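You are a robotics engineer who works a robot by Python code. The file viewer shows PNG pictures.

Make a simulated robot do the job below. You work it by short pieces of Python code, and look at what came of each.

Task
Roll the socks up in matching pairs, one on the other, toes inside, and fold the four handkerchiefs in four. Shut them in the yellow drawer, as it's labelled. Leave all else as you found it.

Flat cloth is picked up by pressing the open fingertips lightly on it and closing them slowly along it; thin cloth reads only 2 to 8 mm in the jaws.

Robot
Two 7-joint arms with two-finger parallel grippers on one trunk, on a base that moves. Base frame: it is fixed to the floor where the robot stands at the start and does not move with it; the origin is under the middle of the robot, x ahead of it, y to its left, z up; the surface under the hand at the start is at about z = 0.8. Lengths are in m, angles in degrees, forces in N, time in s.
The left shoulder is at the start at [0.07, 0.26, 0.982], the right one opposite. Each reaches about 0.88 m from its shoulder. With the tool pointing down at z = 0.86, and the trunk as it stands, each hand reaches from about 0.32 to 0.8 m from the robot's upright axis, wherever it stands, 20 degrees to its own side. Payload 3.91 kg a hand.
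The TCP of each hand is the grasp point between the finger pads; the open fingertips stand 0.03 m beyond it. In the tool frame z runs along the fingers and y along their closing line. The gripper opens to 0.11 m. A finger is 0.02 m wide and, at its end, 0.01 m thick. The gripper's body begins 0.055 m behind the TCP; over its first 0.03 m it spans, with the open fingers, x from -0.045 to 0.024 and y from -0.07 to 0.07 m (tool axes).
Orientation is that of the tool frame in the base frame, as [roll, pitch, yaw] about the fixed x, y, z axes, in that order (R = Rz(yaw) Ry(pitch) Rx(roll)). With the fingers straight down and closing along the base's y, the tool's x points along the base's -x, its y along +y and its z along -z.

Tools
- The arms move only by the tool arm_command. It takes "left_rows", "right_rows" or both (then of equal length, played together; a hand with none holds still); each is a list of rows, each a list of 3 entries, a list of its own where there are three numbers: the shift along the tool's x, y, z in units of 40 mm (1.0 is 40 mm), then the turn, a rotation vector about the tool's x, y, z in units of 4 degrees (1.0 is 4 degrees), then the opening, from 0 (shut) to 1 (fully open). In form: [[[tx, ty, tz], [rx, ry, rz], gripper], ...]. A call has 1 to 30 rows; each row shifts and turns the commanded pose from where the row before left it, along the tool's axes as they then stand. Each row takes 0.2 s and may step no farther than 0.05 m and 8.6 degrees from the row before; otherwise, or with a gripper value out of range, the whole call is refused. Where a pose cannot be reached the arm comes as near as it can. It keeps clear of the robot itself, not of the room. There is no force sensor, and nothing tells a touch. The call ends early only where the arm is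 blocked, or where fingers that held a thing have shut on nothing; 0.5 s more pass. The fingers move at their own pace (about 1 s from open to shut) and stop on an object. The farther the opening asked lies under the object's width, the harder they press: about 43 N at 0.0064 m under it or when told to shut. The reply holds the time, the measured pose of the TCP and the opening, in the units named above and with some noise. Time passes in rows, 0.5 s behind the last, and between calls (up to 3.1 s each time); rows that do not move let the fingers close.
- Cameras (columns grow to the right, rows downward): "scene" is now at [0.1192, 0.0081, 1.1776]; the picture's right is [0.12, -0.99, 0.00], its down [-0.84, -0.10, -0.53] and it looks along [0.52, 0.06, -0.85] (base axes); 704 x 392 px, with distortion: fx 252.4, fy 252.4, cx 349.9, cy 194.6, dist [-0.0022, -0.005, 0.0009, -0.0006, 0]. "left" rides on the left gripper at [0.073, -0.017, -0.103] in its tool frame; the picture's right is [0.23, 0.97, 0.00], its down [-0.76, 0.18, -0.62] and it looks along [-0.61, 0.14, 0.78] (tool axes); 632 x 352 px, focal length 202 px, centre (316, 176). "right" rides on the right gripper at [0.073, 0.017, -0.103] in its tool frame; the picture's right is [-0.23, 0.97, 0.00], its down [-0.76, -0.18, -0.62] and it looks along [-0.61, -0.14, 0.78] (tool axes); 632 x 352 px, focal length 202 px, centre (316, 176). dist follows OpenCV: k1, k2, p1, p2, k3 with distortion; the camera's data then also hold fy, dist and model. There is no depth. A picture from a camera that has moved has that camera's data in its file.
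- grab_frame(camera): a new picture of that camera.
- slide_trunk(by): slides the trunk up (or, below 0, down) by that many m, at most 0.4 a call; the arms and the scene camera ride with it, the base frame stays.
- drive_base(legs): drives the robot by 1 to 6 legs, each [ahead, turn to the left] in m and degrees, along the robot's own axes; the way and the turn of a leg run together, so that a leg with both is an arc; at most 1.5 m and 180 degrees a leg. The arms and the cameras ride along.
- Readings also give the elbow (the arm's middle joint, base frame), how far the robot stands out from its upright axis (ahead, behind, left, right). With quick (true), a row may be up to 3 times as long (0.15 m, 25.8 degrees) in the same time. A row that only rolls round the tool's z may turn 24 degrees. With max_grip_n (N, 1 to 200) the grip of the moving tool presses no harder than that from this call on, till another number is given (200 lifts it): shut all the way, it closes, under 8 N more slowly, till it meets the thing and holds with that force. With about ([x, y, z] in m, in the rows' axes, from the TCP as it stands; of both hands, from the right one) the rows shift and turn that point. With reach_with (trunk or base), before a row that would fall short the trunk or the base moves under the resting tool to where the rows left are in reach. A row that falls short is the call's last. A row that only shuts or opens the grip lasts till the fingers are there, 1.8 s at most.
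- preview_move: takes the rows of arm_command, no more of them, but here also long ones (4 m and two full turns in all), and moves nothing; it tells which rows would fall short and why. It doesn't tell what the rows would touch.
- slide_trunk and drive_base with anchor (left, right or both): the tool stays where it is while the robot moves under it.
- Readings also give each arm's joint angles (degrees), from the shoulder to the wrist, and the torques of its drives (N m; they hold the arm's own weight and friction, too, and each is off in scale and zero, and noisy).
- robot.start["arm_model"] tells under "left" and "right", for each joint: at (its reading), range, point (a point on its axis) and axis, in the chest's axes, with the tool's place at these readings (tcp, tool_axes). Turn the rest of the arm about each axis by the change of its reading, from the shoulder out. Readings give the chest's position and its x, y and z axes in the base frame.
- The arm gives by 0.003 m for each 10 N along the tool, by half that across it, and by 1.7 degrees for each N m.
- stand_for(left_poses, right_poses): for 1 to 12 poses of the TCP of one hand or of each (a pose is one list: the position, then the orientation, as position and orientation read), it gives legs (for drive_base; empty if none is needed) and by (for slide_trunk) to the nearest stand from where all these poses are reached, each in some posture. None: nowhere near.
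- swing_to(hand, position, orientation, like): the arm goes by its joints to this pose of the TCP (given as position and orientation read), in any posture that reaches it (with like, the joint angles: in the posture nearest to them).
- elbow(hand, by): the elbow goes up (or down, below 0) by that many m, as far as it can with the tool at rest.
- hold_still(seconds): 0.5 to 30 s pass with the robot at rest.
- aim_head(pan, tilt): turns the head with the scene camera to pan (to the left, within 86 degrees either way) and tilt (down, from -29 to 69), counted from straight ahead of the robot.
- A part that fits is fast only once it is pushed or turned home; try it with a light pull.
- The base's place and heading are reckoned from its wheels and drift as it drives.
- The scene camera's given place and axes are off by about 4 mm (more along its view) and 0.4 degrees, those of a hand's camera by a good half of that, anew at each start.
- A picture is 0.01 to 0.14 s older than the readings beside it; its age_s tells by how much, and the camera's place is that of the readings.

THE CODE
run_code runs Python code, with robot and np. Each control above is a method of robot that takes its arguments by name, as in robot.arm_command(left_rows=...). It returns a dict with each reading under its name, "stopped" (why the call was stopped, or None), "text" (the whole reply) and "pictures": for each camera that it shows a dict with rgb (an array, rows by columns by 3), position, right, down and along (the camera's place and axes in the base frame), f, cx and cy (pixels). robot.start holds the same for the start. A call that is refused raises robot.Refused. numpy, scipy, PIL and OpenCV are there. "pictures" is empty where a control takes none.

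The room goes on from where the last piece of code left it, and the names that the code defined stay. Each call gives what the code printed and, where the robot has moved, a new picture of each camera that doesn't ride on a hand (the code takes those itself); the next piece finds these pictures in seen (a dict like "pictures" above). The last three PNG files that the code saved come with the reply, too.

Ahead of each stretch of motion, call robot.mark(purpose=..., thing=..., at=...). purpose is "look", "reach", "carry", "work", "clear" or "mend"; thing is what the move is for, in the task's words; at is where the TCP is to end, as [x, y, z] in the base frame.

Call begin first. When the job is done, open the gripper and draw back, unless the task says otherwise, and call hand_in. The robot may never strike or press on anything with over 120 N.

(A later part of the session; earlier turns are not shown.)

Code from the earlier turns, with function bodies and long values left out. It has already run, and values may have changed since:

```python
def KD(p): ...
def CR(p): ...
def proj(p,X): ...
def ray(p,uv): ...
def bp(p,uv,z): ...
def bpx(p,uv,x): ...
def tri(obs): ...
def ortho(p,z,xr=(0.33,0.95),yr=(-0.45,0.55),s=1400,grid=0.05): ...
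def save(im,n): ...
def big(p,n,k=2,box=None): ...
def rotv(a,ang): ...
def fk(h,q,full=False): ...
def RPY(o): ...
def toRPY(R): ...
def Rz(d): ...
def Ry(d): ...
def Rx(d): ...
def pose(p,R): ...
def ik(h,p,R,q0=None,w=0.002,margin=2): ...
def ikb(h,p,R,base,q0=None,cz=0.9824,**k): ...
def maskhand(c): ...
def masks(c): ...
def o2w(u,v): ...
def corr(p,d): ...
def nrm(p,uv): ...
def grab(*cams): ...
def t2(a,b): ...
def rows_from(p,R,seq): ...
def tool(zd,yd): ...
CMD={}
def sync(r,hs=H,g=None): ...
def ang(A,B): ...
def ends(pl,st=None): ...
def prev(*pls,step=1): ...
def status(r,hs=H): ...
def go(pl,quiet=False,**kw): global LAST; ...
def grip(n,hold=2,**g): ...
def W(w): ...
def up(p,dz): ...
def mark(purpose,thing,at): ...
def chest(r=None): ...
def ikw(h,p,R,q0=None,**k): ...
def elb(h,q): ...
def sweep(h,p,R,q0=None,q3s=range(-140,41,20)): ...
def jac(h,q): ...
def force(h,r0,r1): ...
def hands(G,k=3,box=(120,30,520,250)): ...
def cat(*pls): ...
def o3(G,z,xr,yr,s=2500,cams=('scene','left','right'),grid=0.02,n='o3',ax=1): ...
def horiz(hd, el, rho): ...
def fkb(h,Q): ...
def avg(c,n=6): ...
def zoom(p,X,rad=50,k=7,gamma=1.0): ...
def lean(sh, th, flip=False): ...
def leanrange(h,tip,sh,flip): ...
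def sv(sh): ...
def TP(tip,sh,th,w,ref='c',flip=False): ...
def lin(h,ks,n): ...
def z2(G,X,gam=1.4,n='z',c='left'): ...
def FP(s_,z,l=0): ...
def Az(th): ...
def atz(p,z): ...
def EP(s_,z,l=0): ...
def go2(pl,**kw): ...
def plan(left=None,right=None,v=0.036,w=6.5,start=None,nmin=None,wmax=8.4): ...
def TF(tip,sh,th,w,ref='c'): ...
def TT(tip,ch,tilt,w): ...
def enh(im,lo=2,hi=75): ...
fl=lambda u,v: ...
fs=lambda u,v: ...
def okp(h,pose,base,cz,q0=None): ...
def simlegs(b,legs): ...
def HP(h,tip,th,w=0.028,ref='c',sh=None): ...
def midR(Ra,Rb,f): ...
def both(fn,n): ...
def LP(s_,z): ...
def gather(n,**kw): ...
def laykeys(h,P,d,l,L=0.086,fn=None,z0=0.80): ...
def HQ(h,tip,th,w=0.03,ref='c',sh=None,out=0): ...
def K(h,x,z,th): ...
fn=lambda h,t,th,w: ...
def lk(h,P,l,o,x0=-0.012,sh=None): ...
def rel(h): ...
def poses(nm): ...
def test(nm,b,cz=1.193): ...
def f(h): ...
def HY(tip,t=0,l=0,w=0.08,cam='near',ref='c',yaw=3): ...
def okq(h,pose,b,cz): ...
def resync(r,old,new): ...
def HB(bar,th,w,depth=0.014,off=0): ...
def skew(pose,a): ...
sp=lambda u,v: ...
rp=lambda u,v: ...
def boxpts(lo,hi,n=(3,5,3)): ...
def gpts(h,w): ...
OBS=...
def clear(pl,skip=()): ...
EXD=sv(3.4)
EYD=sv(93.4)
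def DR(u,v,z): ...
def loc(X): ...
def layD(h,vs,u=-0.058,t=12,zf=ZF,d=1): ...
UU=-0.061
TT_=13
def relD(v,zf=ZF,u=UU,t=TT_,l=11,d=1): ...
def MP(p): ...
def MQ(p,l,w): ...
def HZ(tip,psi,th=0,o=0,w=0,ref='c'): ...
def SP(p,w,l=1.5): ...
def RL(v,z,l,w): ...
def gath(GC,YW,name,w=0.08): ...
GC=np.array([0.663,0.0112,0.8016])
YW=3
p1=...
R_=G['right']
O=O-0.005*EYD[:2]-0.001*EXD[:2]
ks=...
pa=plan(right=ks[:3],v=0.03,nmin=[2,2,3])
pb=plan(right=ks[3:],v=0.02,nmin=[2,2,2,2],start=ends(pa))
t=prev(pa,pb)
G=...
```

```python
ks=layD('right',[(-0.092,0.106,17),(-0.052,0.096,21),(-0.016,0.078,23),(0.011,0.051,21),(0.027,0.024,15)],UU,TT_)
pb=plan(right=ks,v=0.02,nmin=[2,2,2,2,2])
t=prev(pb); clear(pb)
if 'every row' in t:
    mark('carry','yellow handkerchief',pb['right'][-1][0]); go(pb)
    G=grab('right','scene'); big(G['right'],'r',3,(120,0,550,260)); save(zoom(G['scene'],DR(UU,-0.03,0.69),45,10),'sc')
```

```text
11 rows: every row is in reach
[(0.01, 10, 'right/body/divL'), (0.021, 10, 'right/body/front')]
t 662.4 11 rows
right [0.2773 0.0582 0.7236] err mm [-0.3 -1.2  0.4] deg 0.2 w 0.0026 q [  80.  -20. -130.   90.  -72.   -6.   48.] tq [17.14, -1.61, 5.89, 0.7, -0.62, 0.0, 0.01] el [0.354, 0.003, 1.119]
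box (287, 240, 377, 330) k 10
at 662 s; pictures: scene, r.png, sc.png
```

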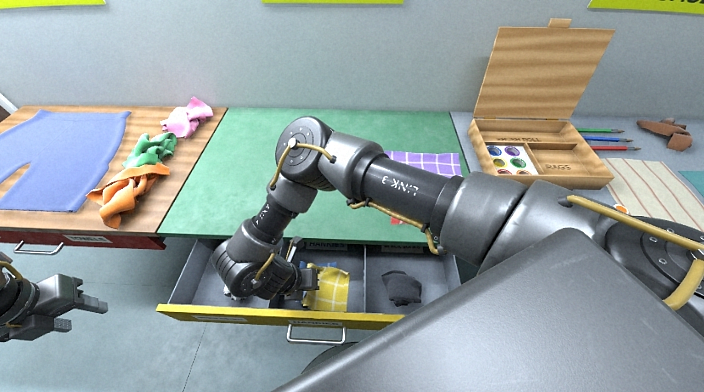

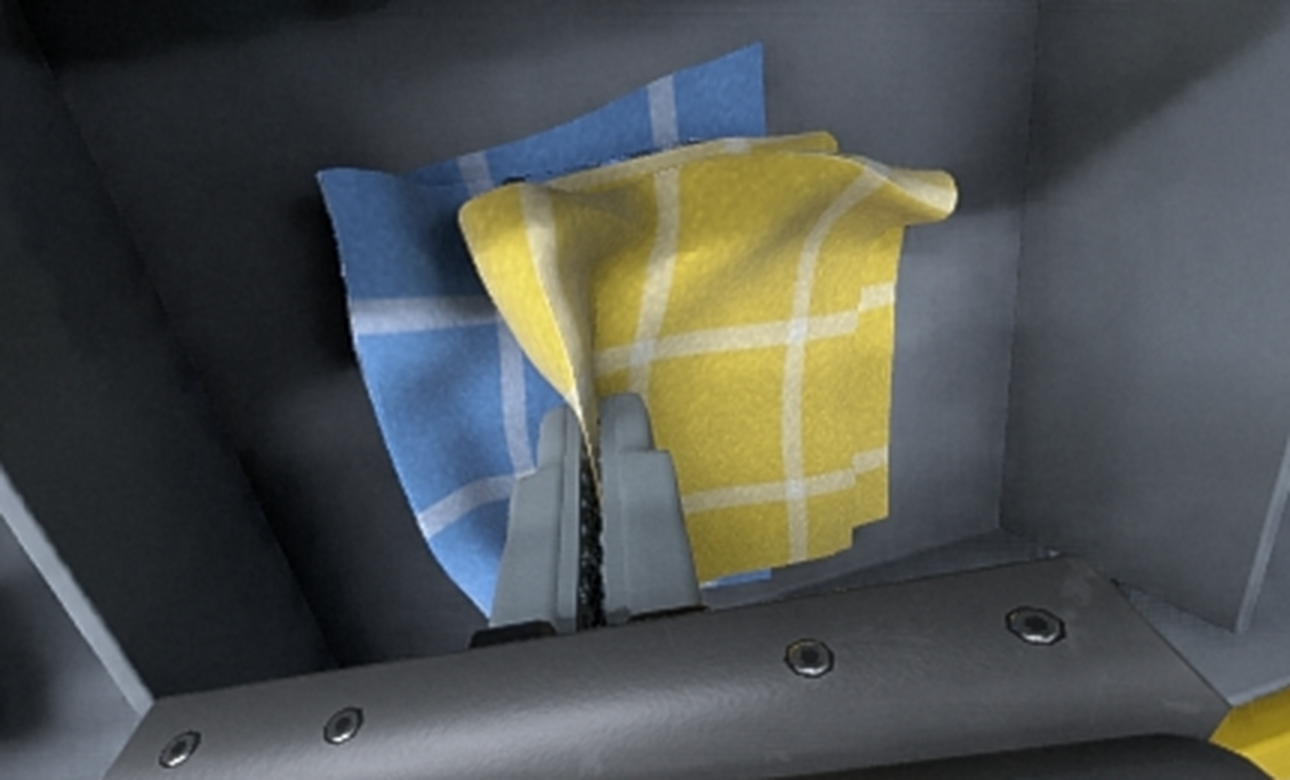

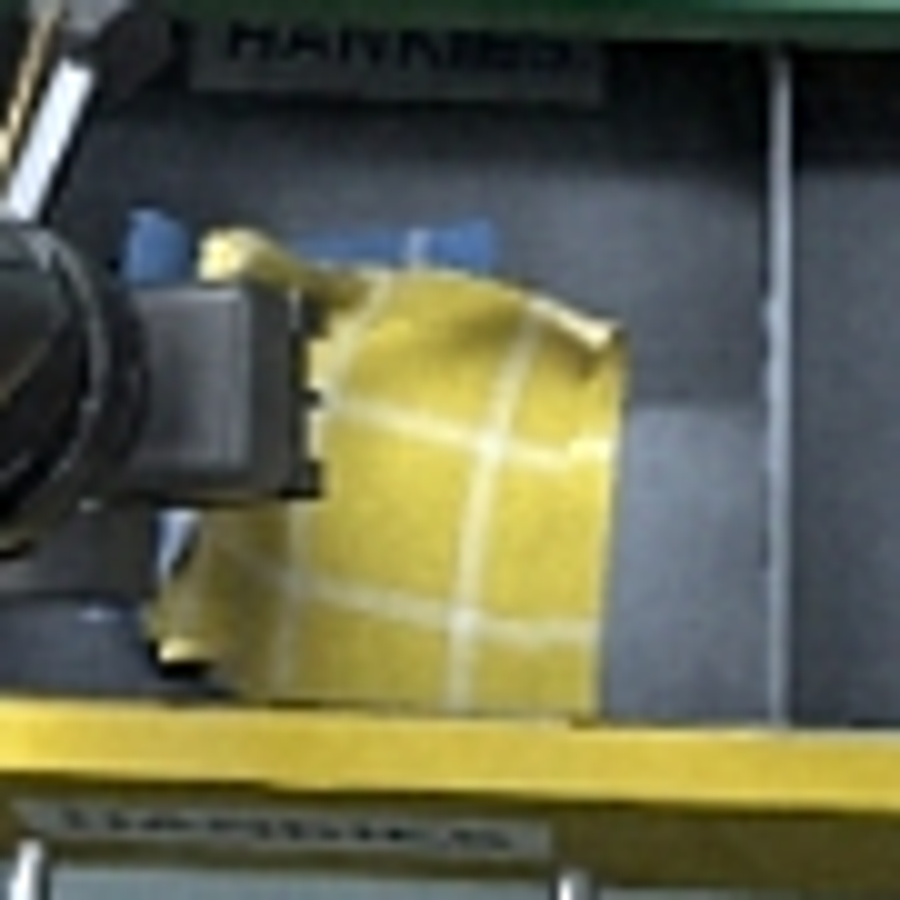

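```python
print(loc(bp(G['right'],(835/3+120,140/3),0.677)),loc(bp(G['right'],(890/3+120,515/3),0.675)),loc(bp(G['right'],(900/3+120,228/3),0.677)))
p3=plan(right=[RL(0.025,0.026,12,0.024),RL(0.036,0.030,6,0.03),RL(0.054,0.033,2,0.028),RL(0.058,0.06,0,0.028),RL(0.04,0.125,0,0.04)],nmin=[2,1.5,1.5,1.5,2])
t=prev(p3); clear(p3)
if 'every row' in t:
    mark('clear','yellow handkerchief',p3['right'][-1][0]); go(p3)
    G={c:avg(c,4) for c in ['scene','right']}; big(G['right'],'r',5,(160,20,460,200))
    save(np.hstack([ortho(G[c],0.678,(0.18,0.40),(-0.10,0.16),3400,0.02) for c in ('scene','right')]),'o3')
```

```text
[-0.011 -0.054  0.677] [-0.123 -0.069  0.675] [-0.035 -0.072  0.677]
10 rows: every row is in reach
[(0.011, 0, 'right/body/divL'), (0.014, 5, 'right/fing/divL'), (0.021, 0, 'right/body/front')]
t 664.8 10 rows
right [0.2768 0.0841 0.8256] err mm [ 0.7 -0.7  0.4] deg 0.2 w 0.0399 q [  93.  -12. -118.  110.  -73.  -14.   59.] tq [16.94, 0.13, 5.76, 0.1, -0.32, 0.0, 0.03] el [0.395, -0.02, 1.197]
at 665 s; pictures: scene, r.png, o3.png
```

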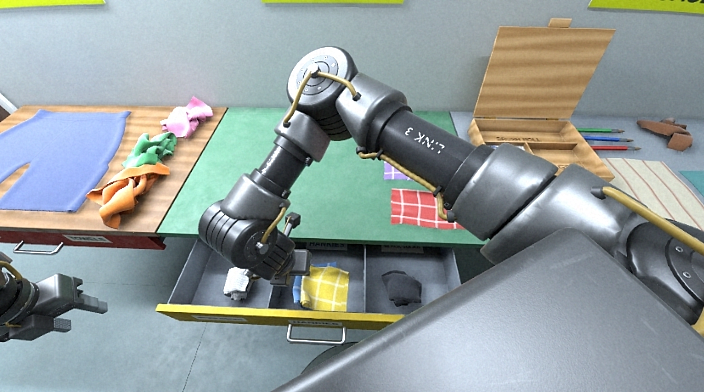

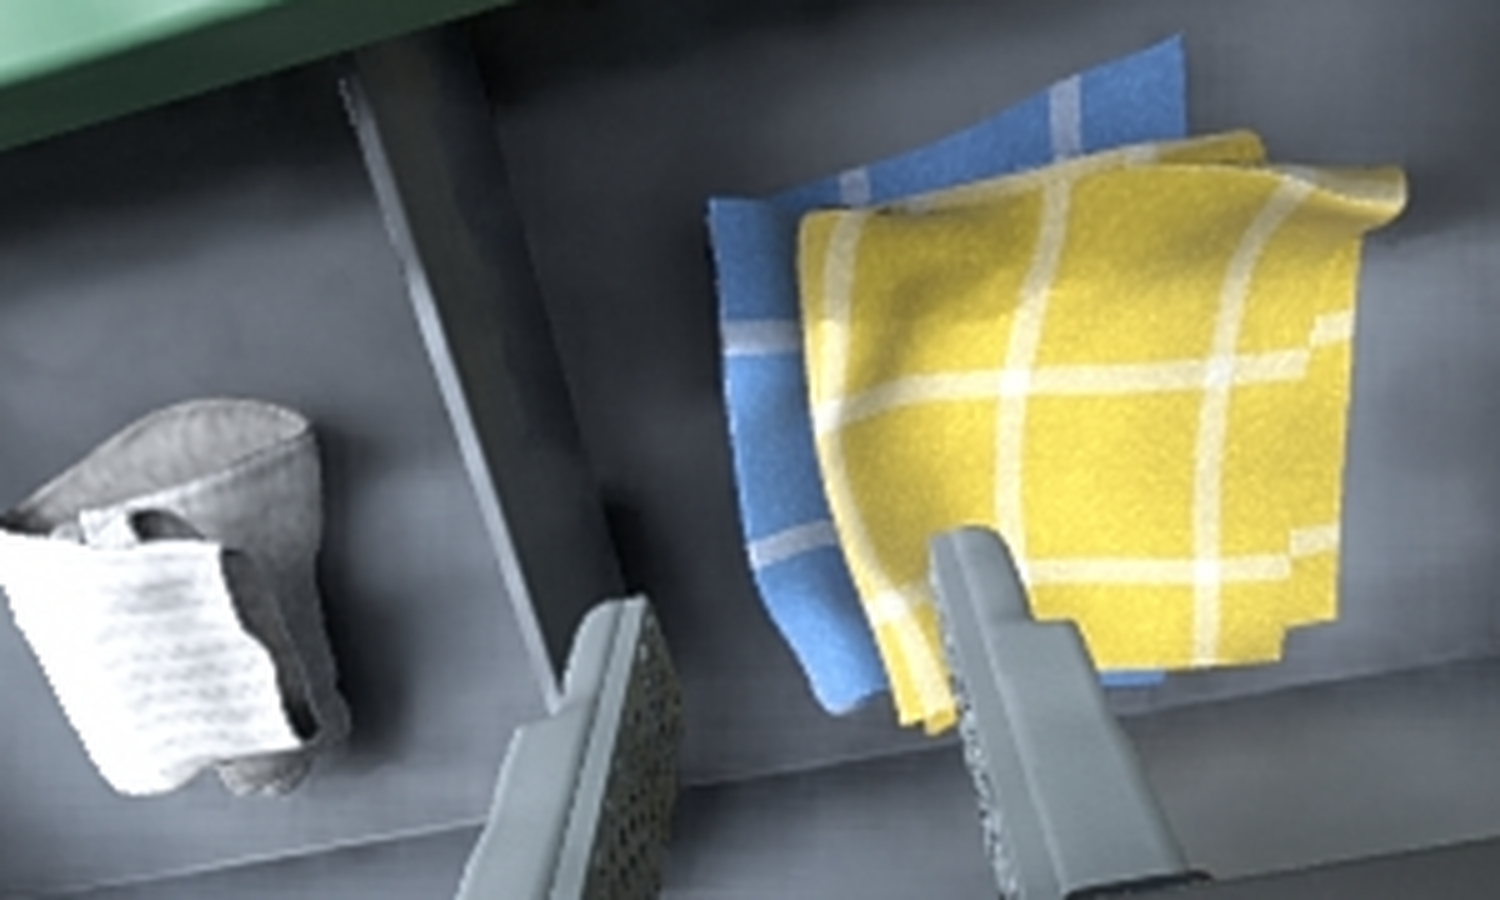

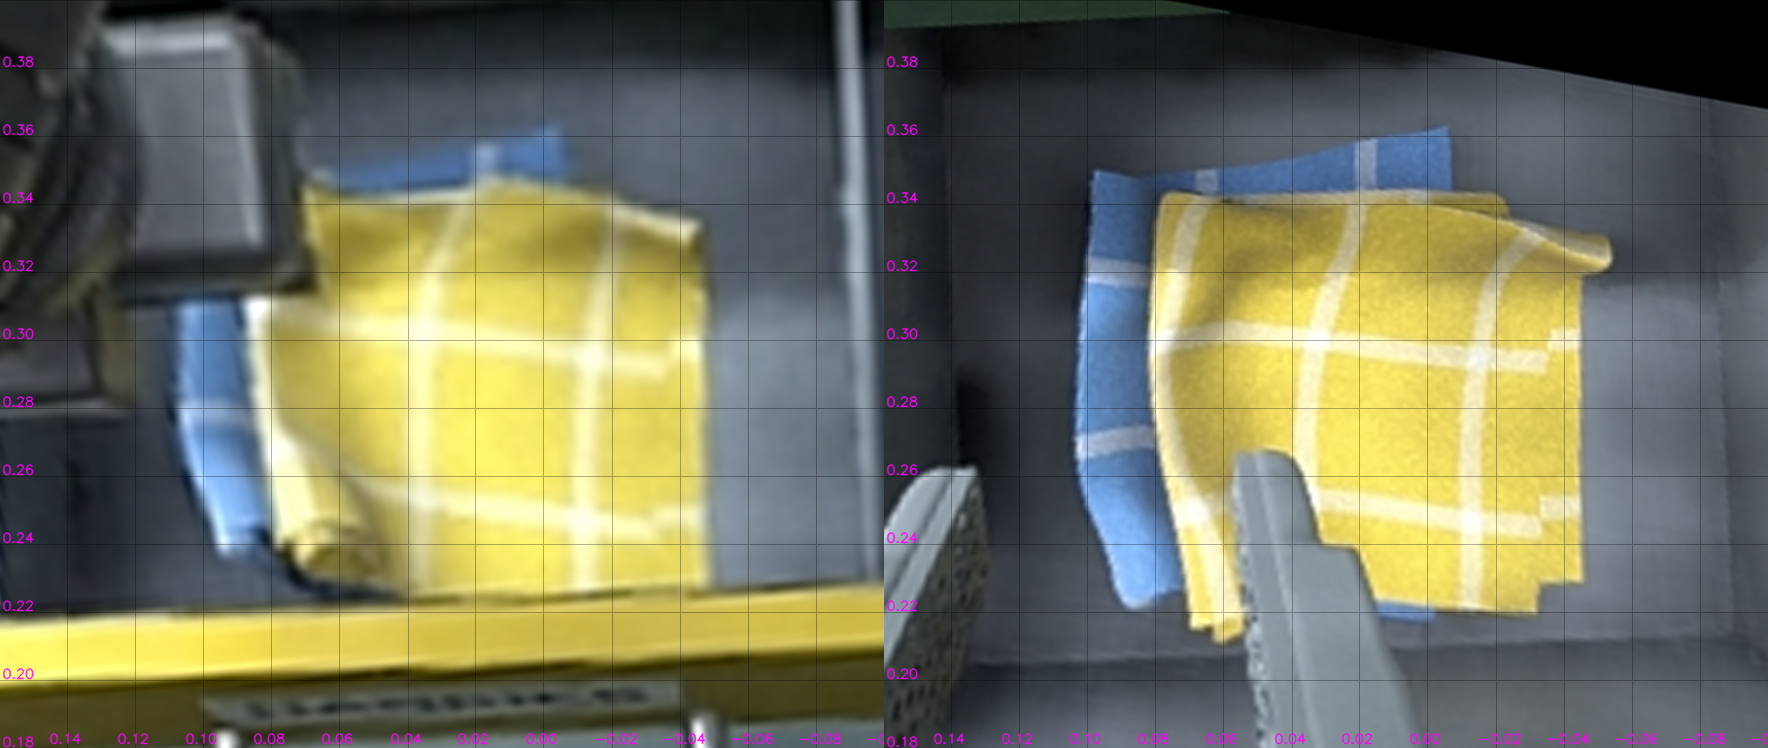

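```python
p1=plan(right=[HY([0.33,-0.02,0.865],13,0,0.06,'away',yaw=3),HY([0.45,-0.20,0.868],13,0,0.08,'away',yaw=1),HY([0.495,-0.275,0.842],13,0,0.08,'away',yaw=0)],v=0.042)
t=prev(p1); clear(p1)
if 'every row' in t:
    mark('reach','red handkerchief',p1['right'][-1][0]); go(p1)
    G={c:avg(c,4) for c in ['right','scene']}
    save(zoom(G['scene'],DR(UU,0.0,0.68),35,14),'sc')
    save(ortho(G['right'],0.7995,(0.40,0.60),(-0.43,-0.12),4500,0.02),'o3')
```

```text
12 rows: every row is in reach
[]
t 667.7 12 rows
right [ 0.4885 -0.2762  0.8712] err mm [ 0.2 -1.2 -0. ] deg 0.2 w 0.0799 q [ 105.   64. -127.  133.  -70.  -24.    5.] tq [12.16, -3.6, 5.83, 0.94, -0.12, -0.33, 0.09] el [0.464, -0.489, 1.223]
box (286, 250, 356, 320) k 14
at 668 s; pictures: scene, sc.png, o3.png
```

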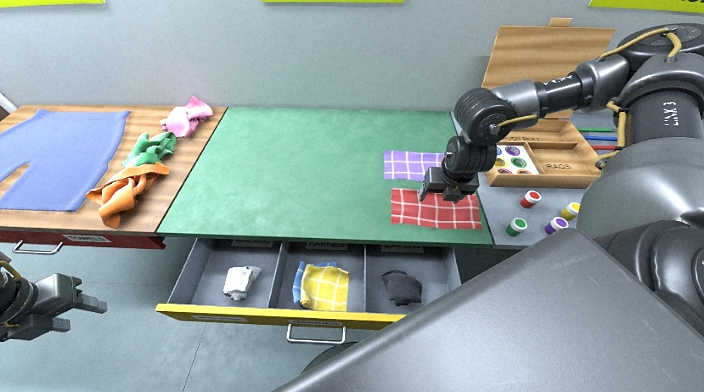

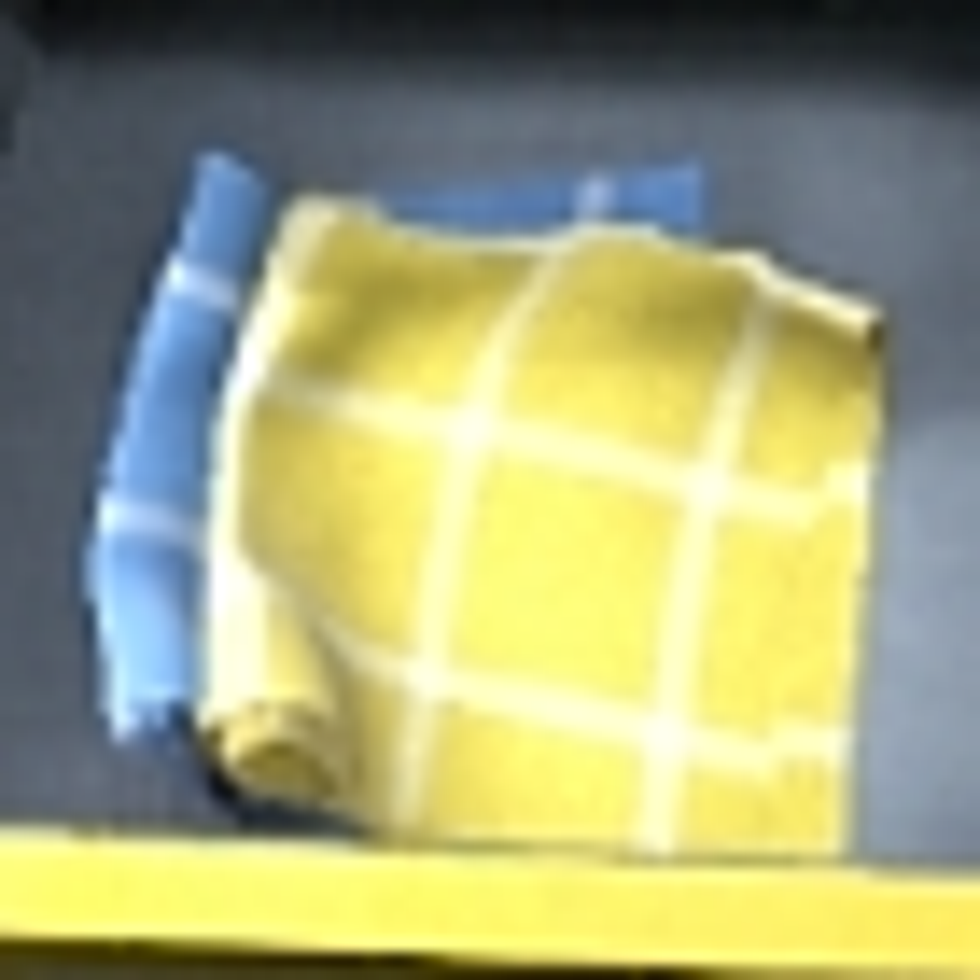

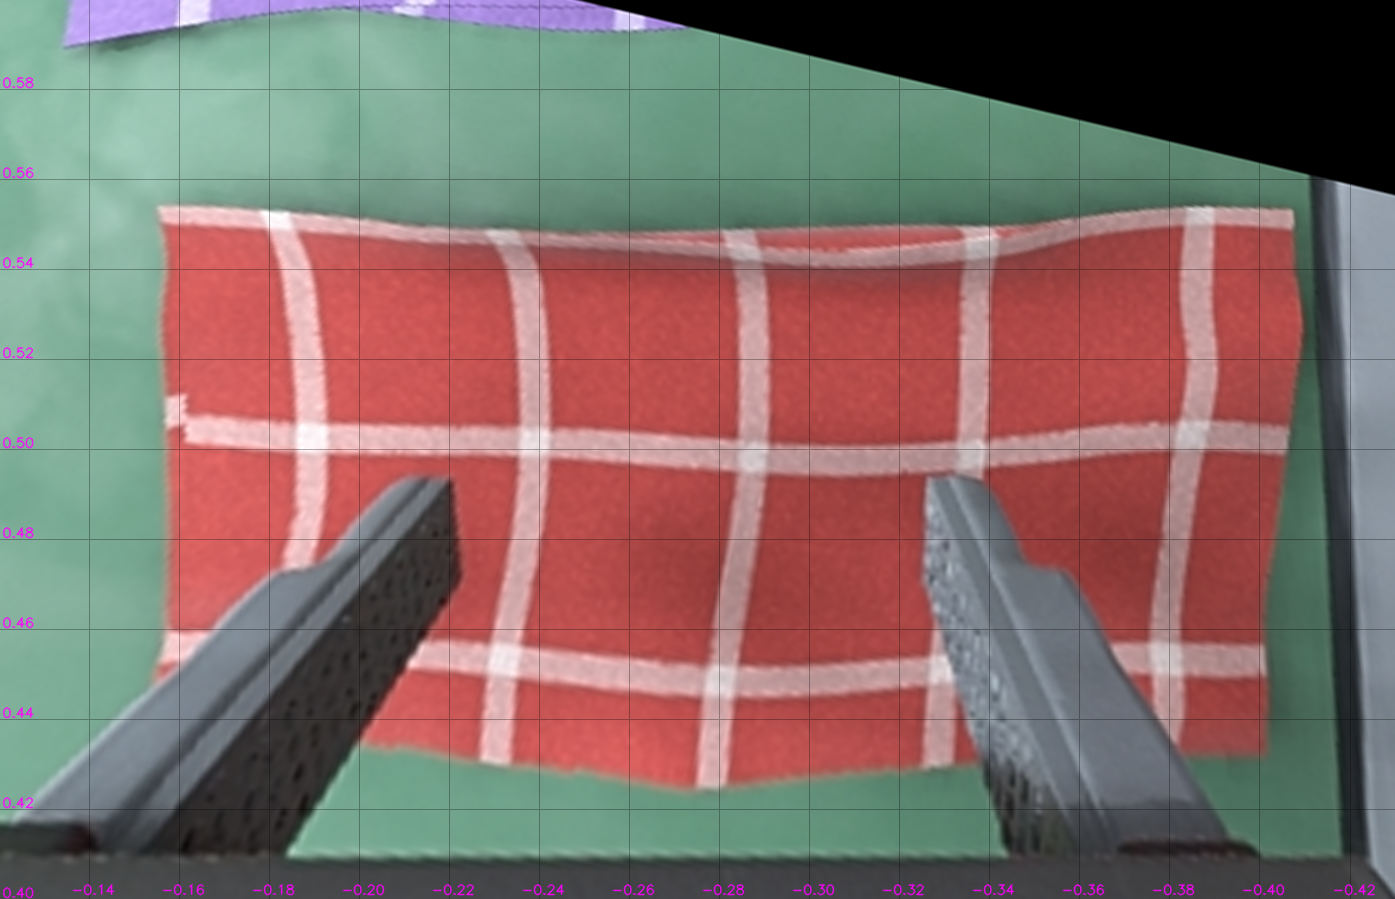

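```python
print(OBS)
G=grab()
big(G['scene'],'scene',2)
big(G['right'],'right',2)
o3(G,0.802,(0.38,0.78),(-0.46,-0.08),s=2000,cams=('scene','right'))
```

```text
{'front': ((-0.166, -0.372, 0.655), (-0.147, 0.372, 0.767)), 'divL': ((-0.147, 0.116, 0.67), (0.04, 0.122, 0.741)), 'divR': ((-0.147, -0.122, 0.67), (0.04, -0.116, 0.741)), 'sideL': ((-0.147, 0.355, 0.66), (0.05, 0.363, 0.756)), 'sideR': ((-0.147, -0.363, 0.66), (0.05, -0.355, 0.756)), 'back': ((0.04, -0.36, 0.66), (0.05, 0.36, 0.756)), 'table': ((0.024, -0.9, 0.775), (0.6, 0.9, 0.8))}
at 668 s; pictures: scene.png, right.png, o3.png
```

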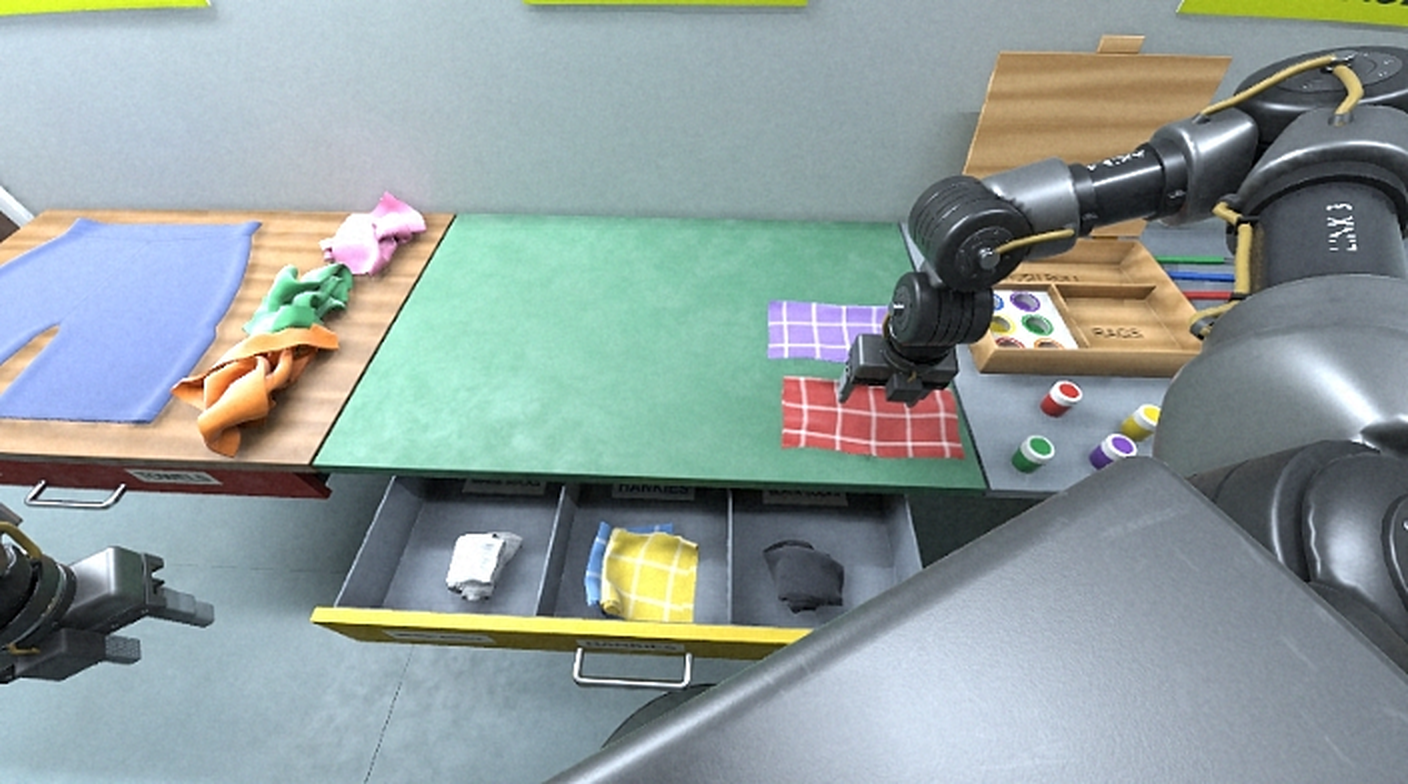

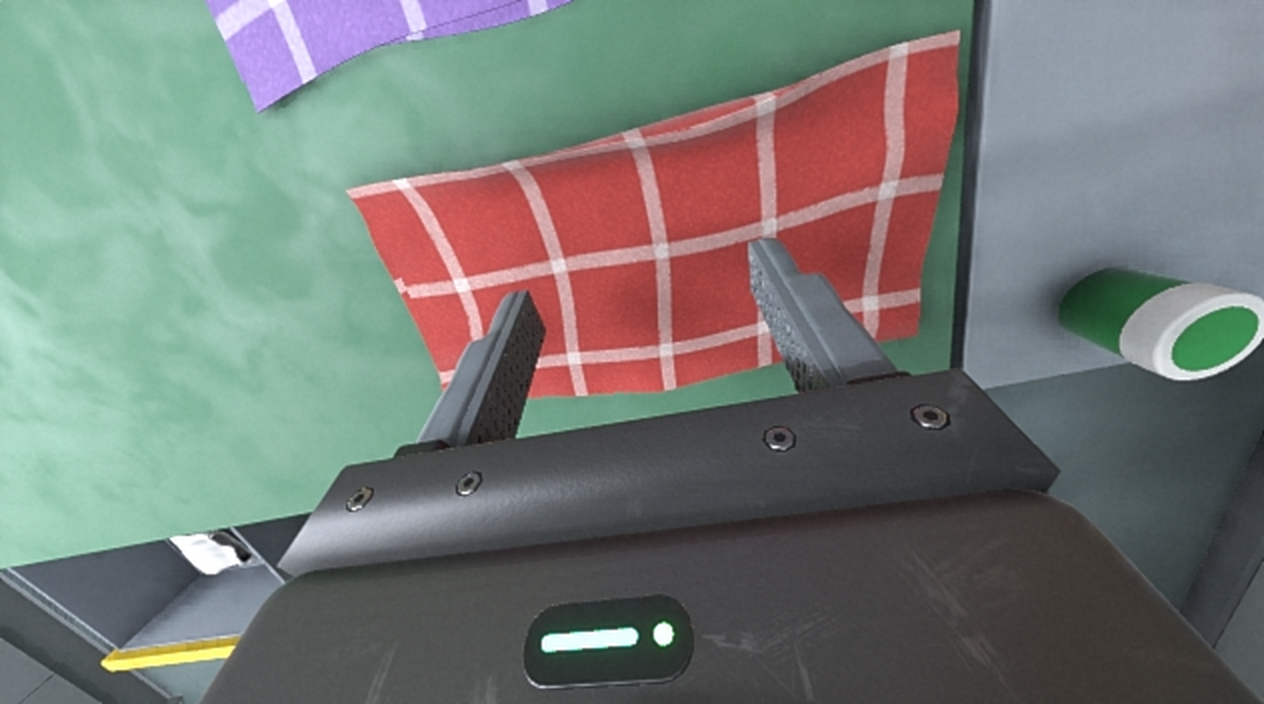

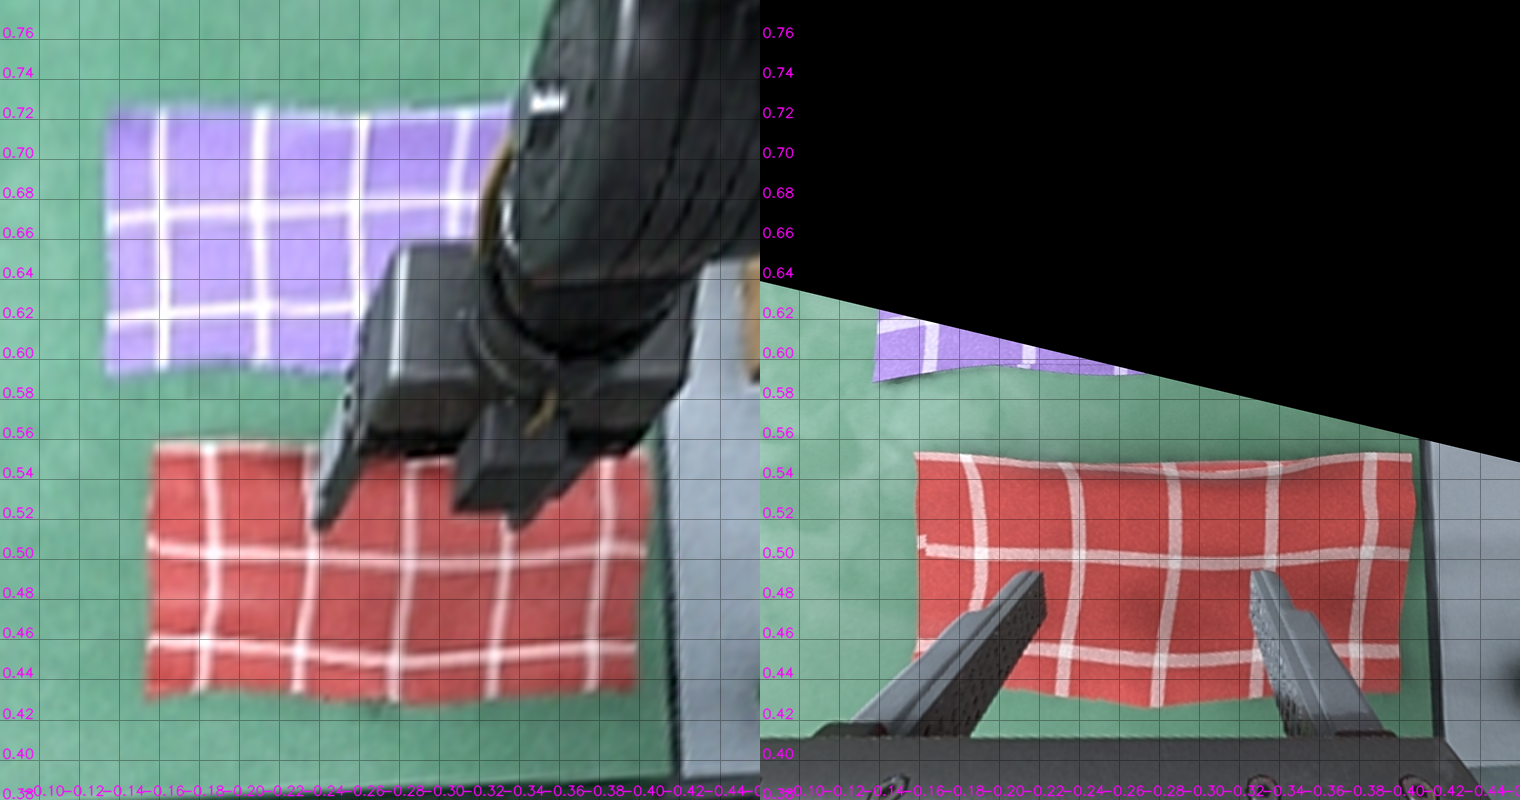

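```python
GC=np.array([0.494,-0.2805,0.8016]); YW=-2
G=gath(GC,YW,'red handkerchief')
big(G['scene'],'scene',2)
```

```text
t 669.0 4 rows
right [ 0.4872 -0.2812  0.8328] err mm [-0.1 -0.9  2. ] deg 0.1 w 0.0799 q [  94.   65. -123.  129.  -66.  -29.    3.] tq [9.67, -0.96, 5.13, 1.01, 0.53, -0.02, 0.08] el [0.465, -0.489, 1.194]
t 676.2 4 rows
right [ 0.4871 -0.2809  0.8328] err mm [-0.2 -0.6  2.4] deg 0.2 w 0.004 q [  94.   65. -123.  129.  -66.  -29.    2.] tq [10.38, -1.24, 4.89, 0.96, -0.05, -0.13, 0.03] el [0.465, -0.49, 1.194]
at 676 s; pictures: scene, r.png, o3.png, scene.png
```

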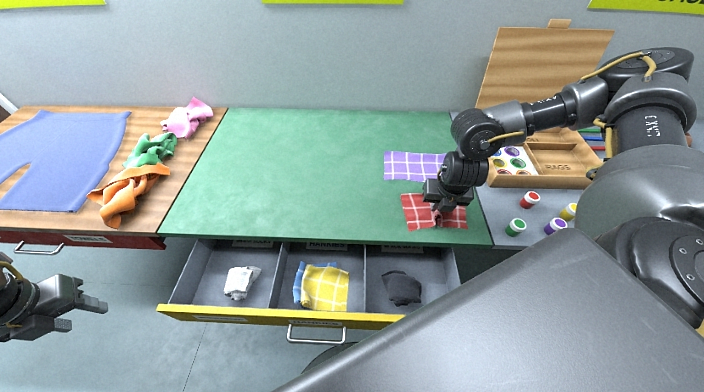

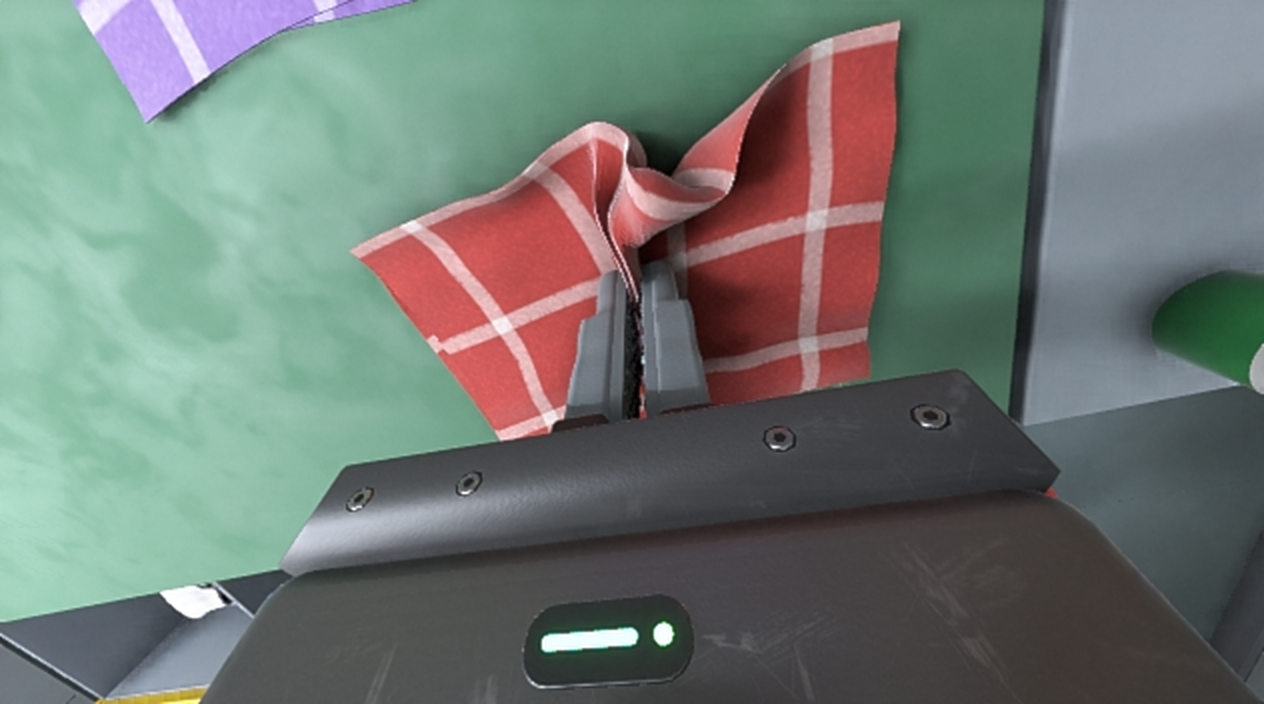

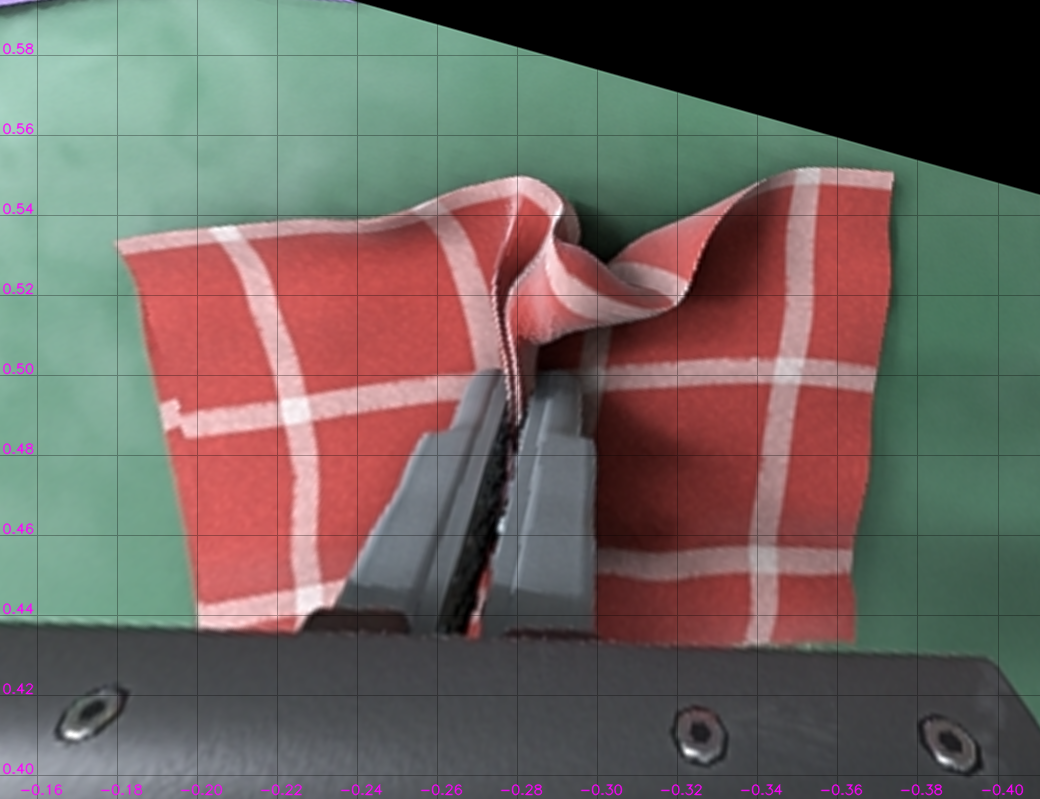

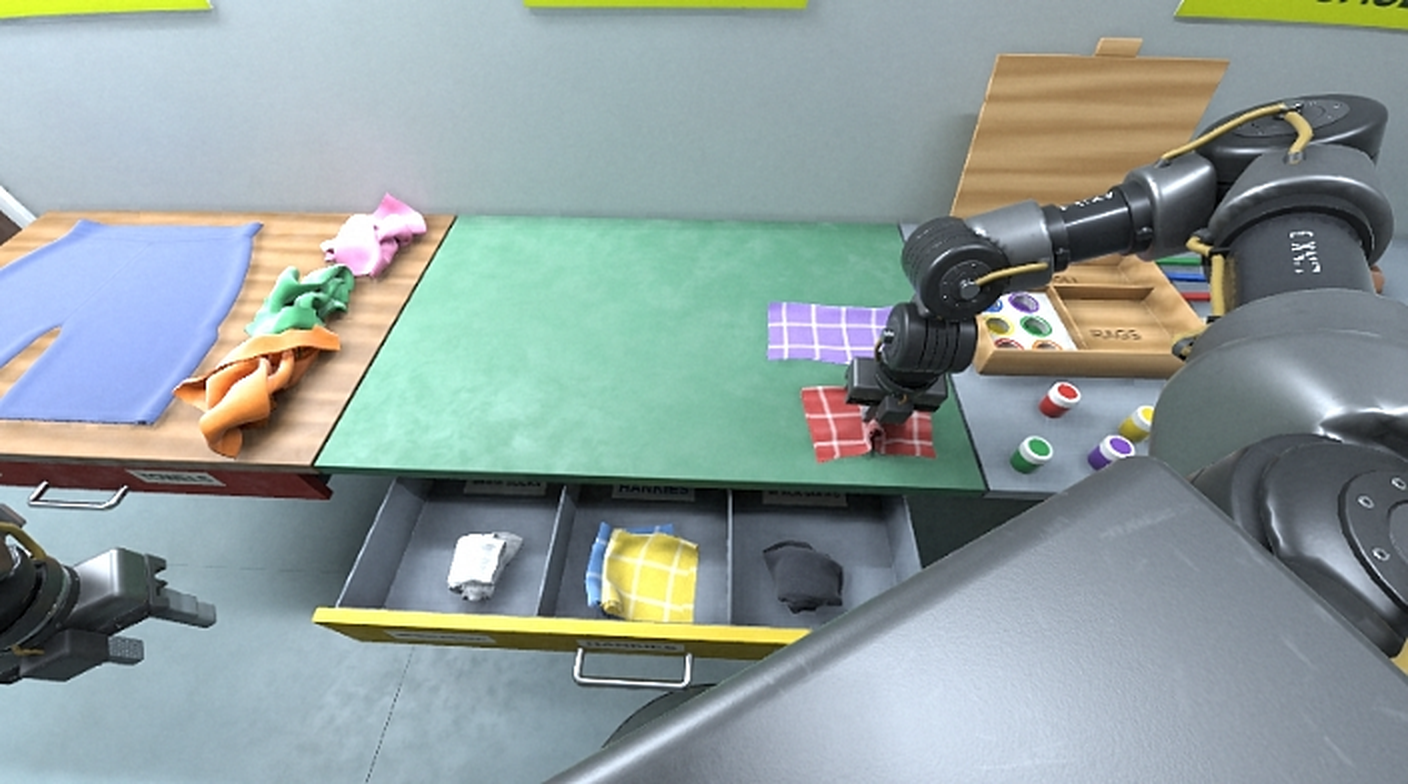

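```python
k=[HY(up(GC,0.05),13,0,0,'away',yaw=YW),HY(up(GC,0.112),13,0,0,'away',yaw=YW+1),HY([0.39,-0.14,0.922],13,0,0,'away',yaw=2),HY(DR(UU,0.0,0.915),TT_,0,0,'away',yaw=3.4)]
pl=plan(right=k,v=0.03,nmin=[3,3,4,5])
prev(pl); clear(pl)
mark('carry','red handkerchief',pl['right'][-1][0]); go(pl)
G={c:avg(c,3) for c in ['right','scene','left']}
big(G['right'],'r',2); big(G['left'],'l',2)
save(zoom(G['scene'],DR(UU,0,0.82),60,7),'z')
```

```text
20 rows: right hand would fall short: row 10, 11, 12, 13, 14 (row 10: joint 3, 4 at its end (1 is at the shoulder); short by 0.032 m and 1.0 degrees; another posture of the arm reaches the last pose; with reach_with the robot looks for a place from which the rows are in reach)
[(0.009, 0, 'right/fing/table')]
STOPPED None time: 679.2
left_position: [0.1241, 0.4328, 0.9137]
left_orientation: [180.0, -5.8, 37.5]
left_width: 0.0502
left_joint angles: [110.2, 56.3, -123.7, 125.0, -68.4, -5.8, -17.9]
left_joint torques: [17.44, -2.26, 9.2, -2.8, -0.16, -0.04, 0.09]
left_elbow: [-0.09, 0.521, 1.26]
right_position: [0.4532, -0.2346, 0.9485]
right_orientation: [-179.9, -12.8, 0.6]
right_width: 0.003
right_joint angles: [129.4, 46.6, -146.8, 143.8, -59.2, -15.2, 23.7]
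right_joint torques: [12.82, -6.57, 4.98, -0.51, -0.3, -0.17, 0.07]
right_elbow: [0.467, -0.409, 1.349]
right hand out of reach, approached as far as the arm can: row 10 (row 10: joint 3, 4 at its end (1 is at the shoulder); short by 0.032 m and 1.0 degrees)
right joints allow a turn about the tool's z of: [140.0, -190.0]
trunk travel left (down, up): [-0.705, 0.235]
robot x, y, heading: [-0.0563, -0.1135, 30.6]
stands out: [0.52, 0.28, 0.64, 0.6]
chest position: [-0.0556, -0.1102, 1.1956]
chest axes: [[0.8599, 0.5104, -0.0004], [-0.5104, 0.8599, -0.0003], [0.0002, 0.0004, 1.0]]
head pan, tilt: [-25.9, 52.1]
left [0.1241 0.4328 0.9137] err mm [ 0.4 -0.3  0.2] deg 0.0 w 0.0502 q [ 110.   56. -124.  125.  -68.   -6.  -18.] tq [17.44, -2.26, 9.2, -2.8, -0.16, -0.04, 0.09] el [-0.09, 0.521, 1.26]
right [ 0.4532 -0.2346  0.9485] err mm [ 173.5 -259.5    4.3] deg 2.8 w 0.003 q [ 129.   47. -147.  144.  -59.  -15.   24.] tq [12.82, -6.57, 4.98, -0.51, -0.3, -0.17, 0.07] el [0.467, -0.409, 1.349]
Traceback (most recent call last):
  File "code249", line 4, in <module>
    mark('carry','red handkerchief',pl['right'][-1][0]); go(pl)
                                                         ~~^^^^
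  File "code11", line 54, in go
    print('STOPPED',r['stopped'],r['text']); status(r); sync(r,list(pl)); raise RuntimeError('stopped')
                                                                          ^^^^^^^^^^^^^^^^^^^^^^^^^^^^^
RuntimeError: stopped
at 679 s; pictures: scene
```

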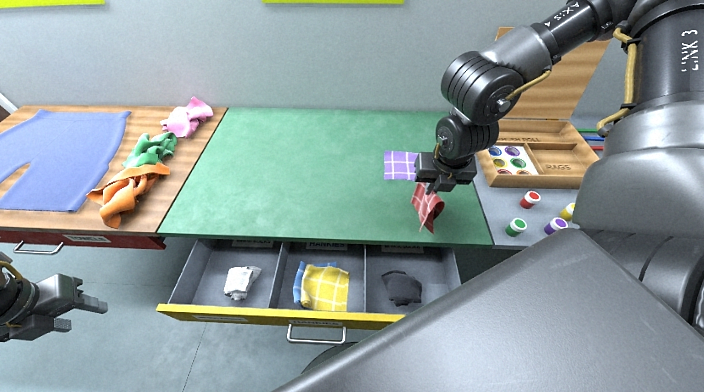

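```python
CMD['right']=(CMD['right'][0],CMD['right'][1],0.0)
def tryp(**kw):
    pl=plan(**kw); t=prev(pl); return pl,('short' not in t)
k=[HY([0.465,-0.14,0.92],13,0,0,'away',yaw=2),HY([0.39,-0.03,0.918],13,0,0,'away',yaw=3),HY(DR(UU,0.0,0.915),TT_,0,0,'away',yaw=3.4)]
pl,ok=tryp(right=k,v=0.03); clear(pl); print(ok)
G={c:avg(c,3) for c in ['right','scene','left']}
big(G['right'],'r',2)
save(zoom(G['scene'],[0.46,-0.235,0.87],50,8),'z')
```

```text
13 rows: every row is in reach
[]
True
box (375, 152, 475, 252) k 8
at 680 s; pictures: scene, r.png, z.png
```

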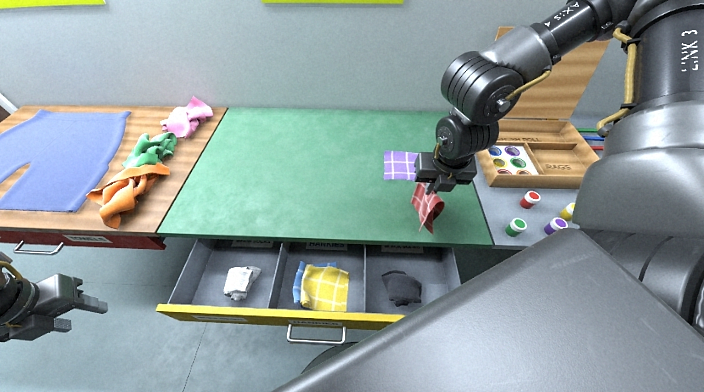

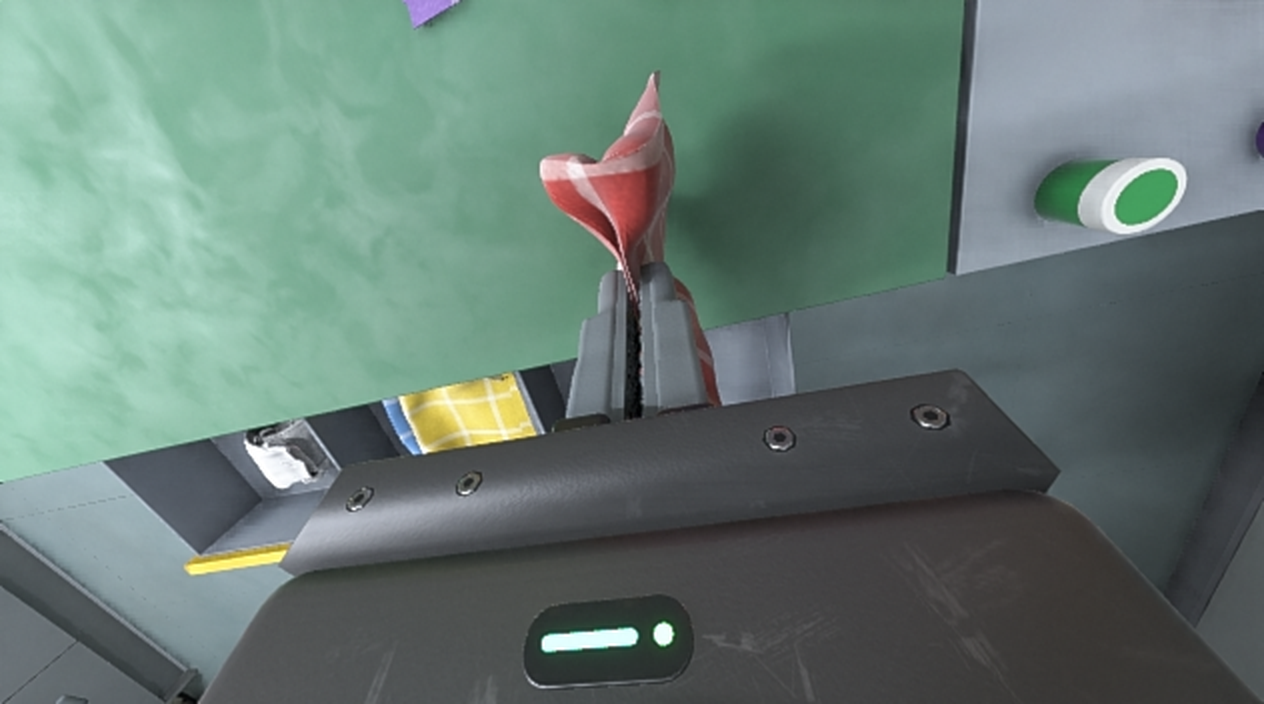

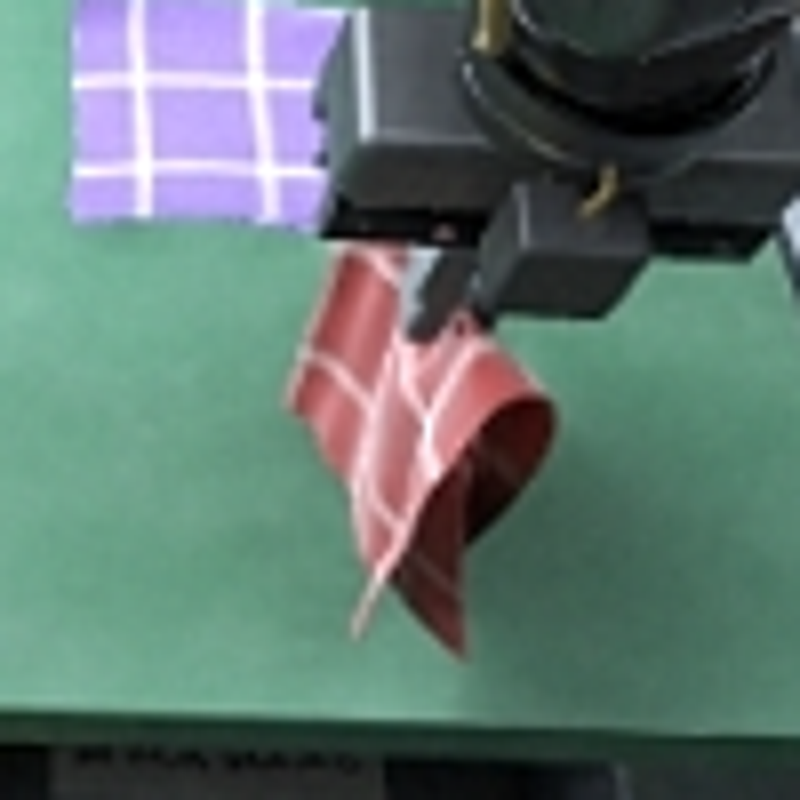

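```python
mark('carry','red handkerchief',pl['right'][-1][0]); go(pl)
G={c:avg(c,3) for c in ['right','scene','left']}
big(G['right'],'r',2); big(G['left'],'l',2)
save(zoom(G['scene'],DR(UU,0,0.82),60,7),'z')
```

```text
t 683.4 13 rows
right [0.2805 0.0256 0.9432] err mm [ 0.8  0.7 -1. ] deg 0.5 w 0.003 q [ 115.   -8. -114.  132.  -66.   -2.   72.] tq [15.6, 3.88, 4.44, -0.28, -0.38, -0.17, 0.07] el [0.391, -0.057, 1.341]
box (256, 206, 376, 326) k 7
at 684 s; pictures: scene, r.png, l.png, z.png
```

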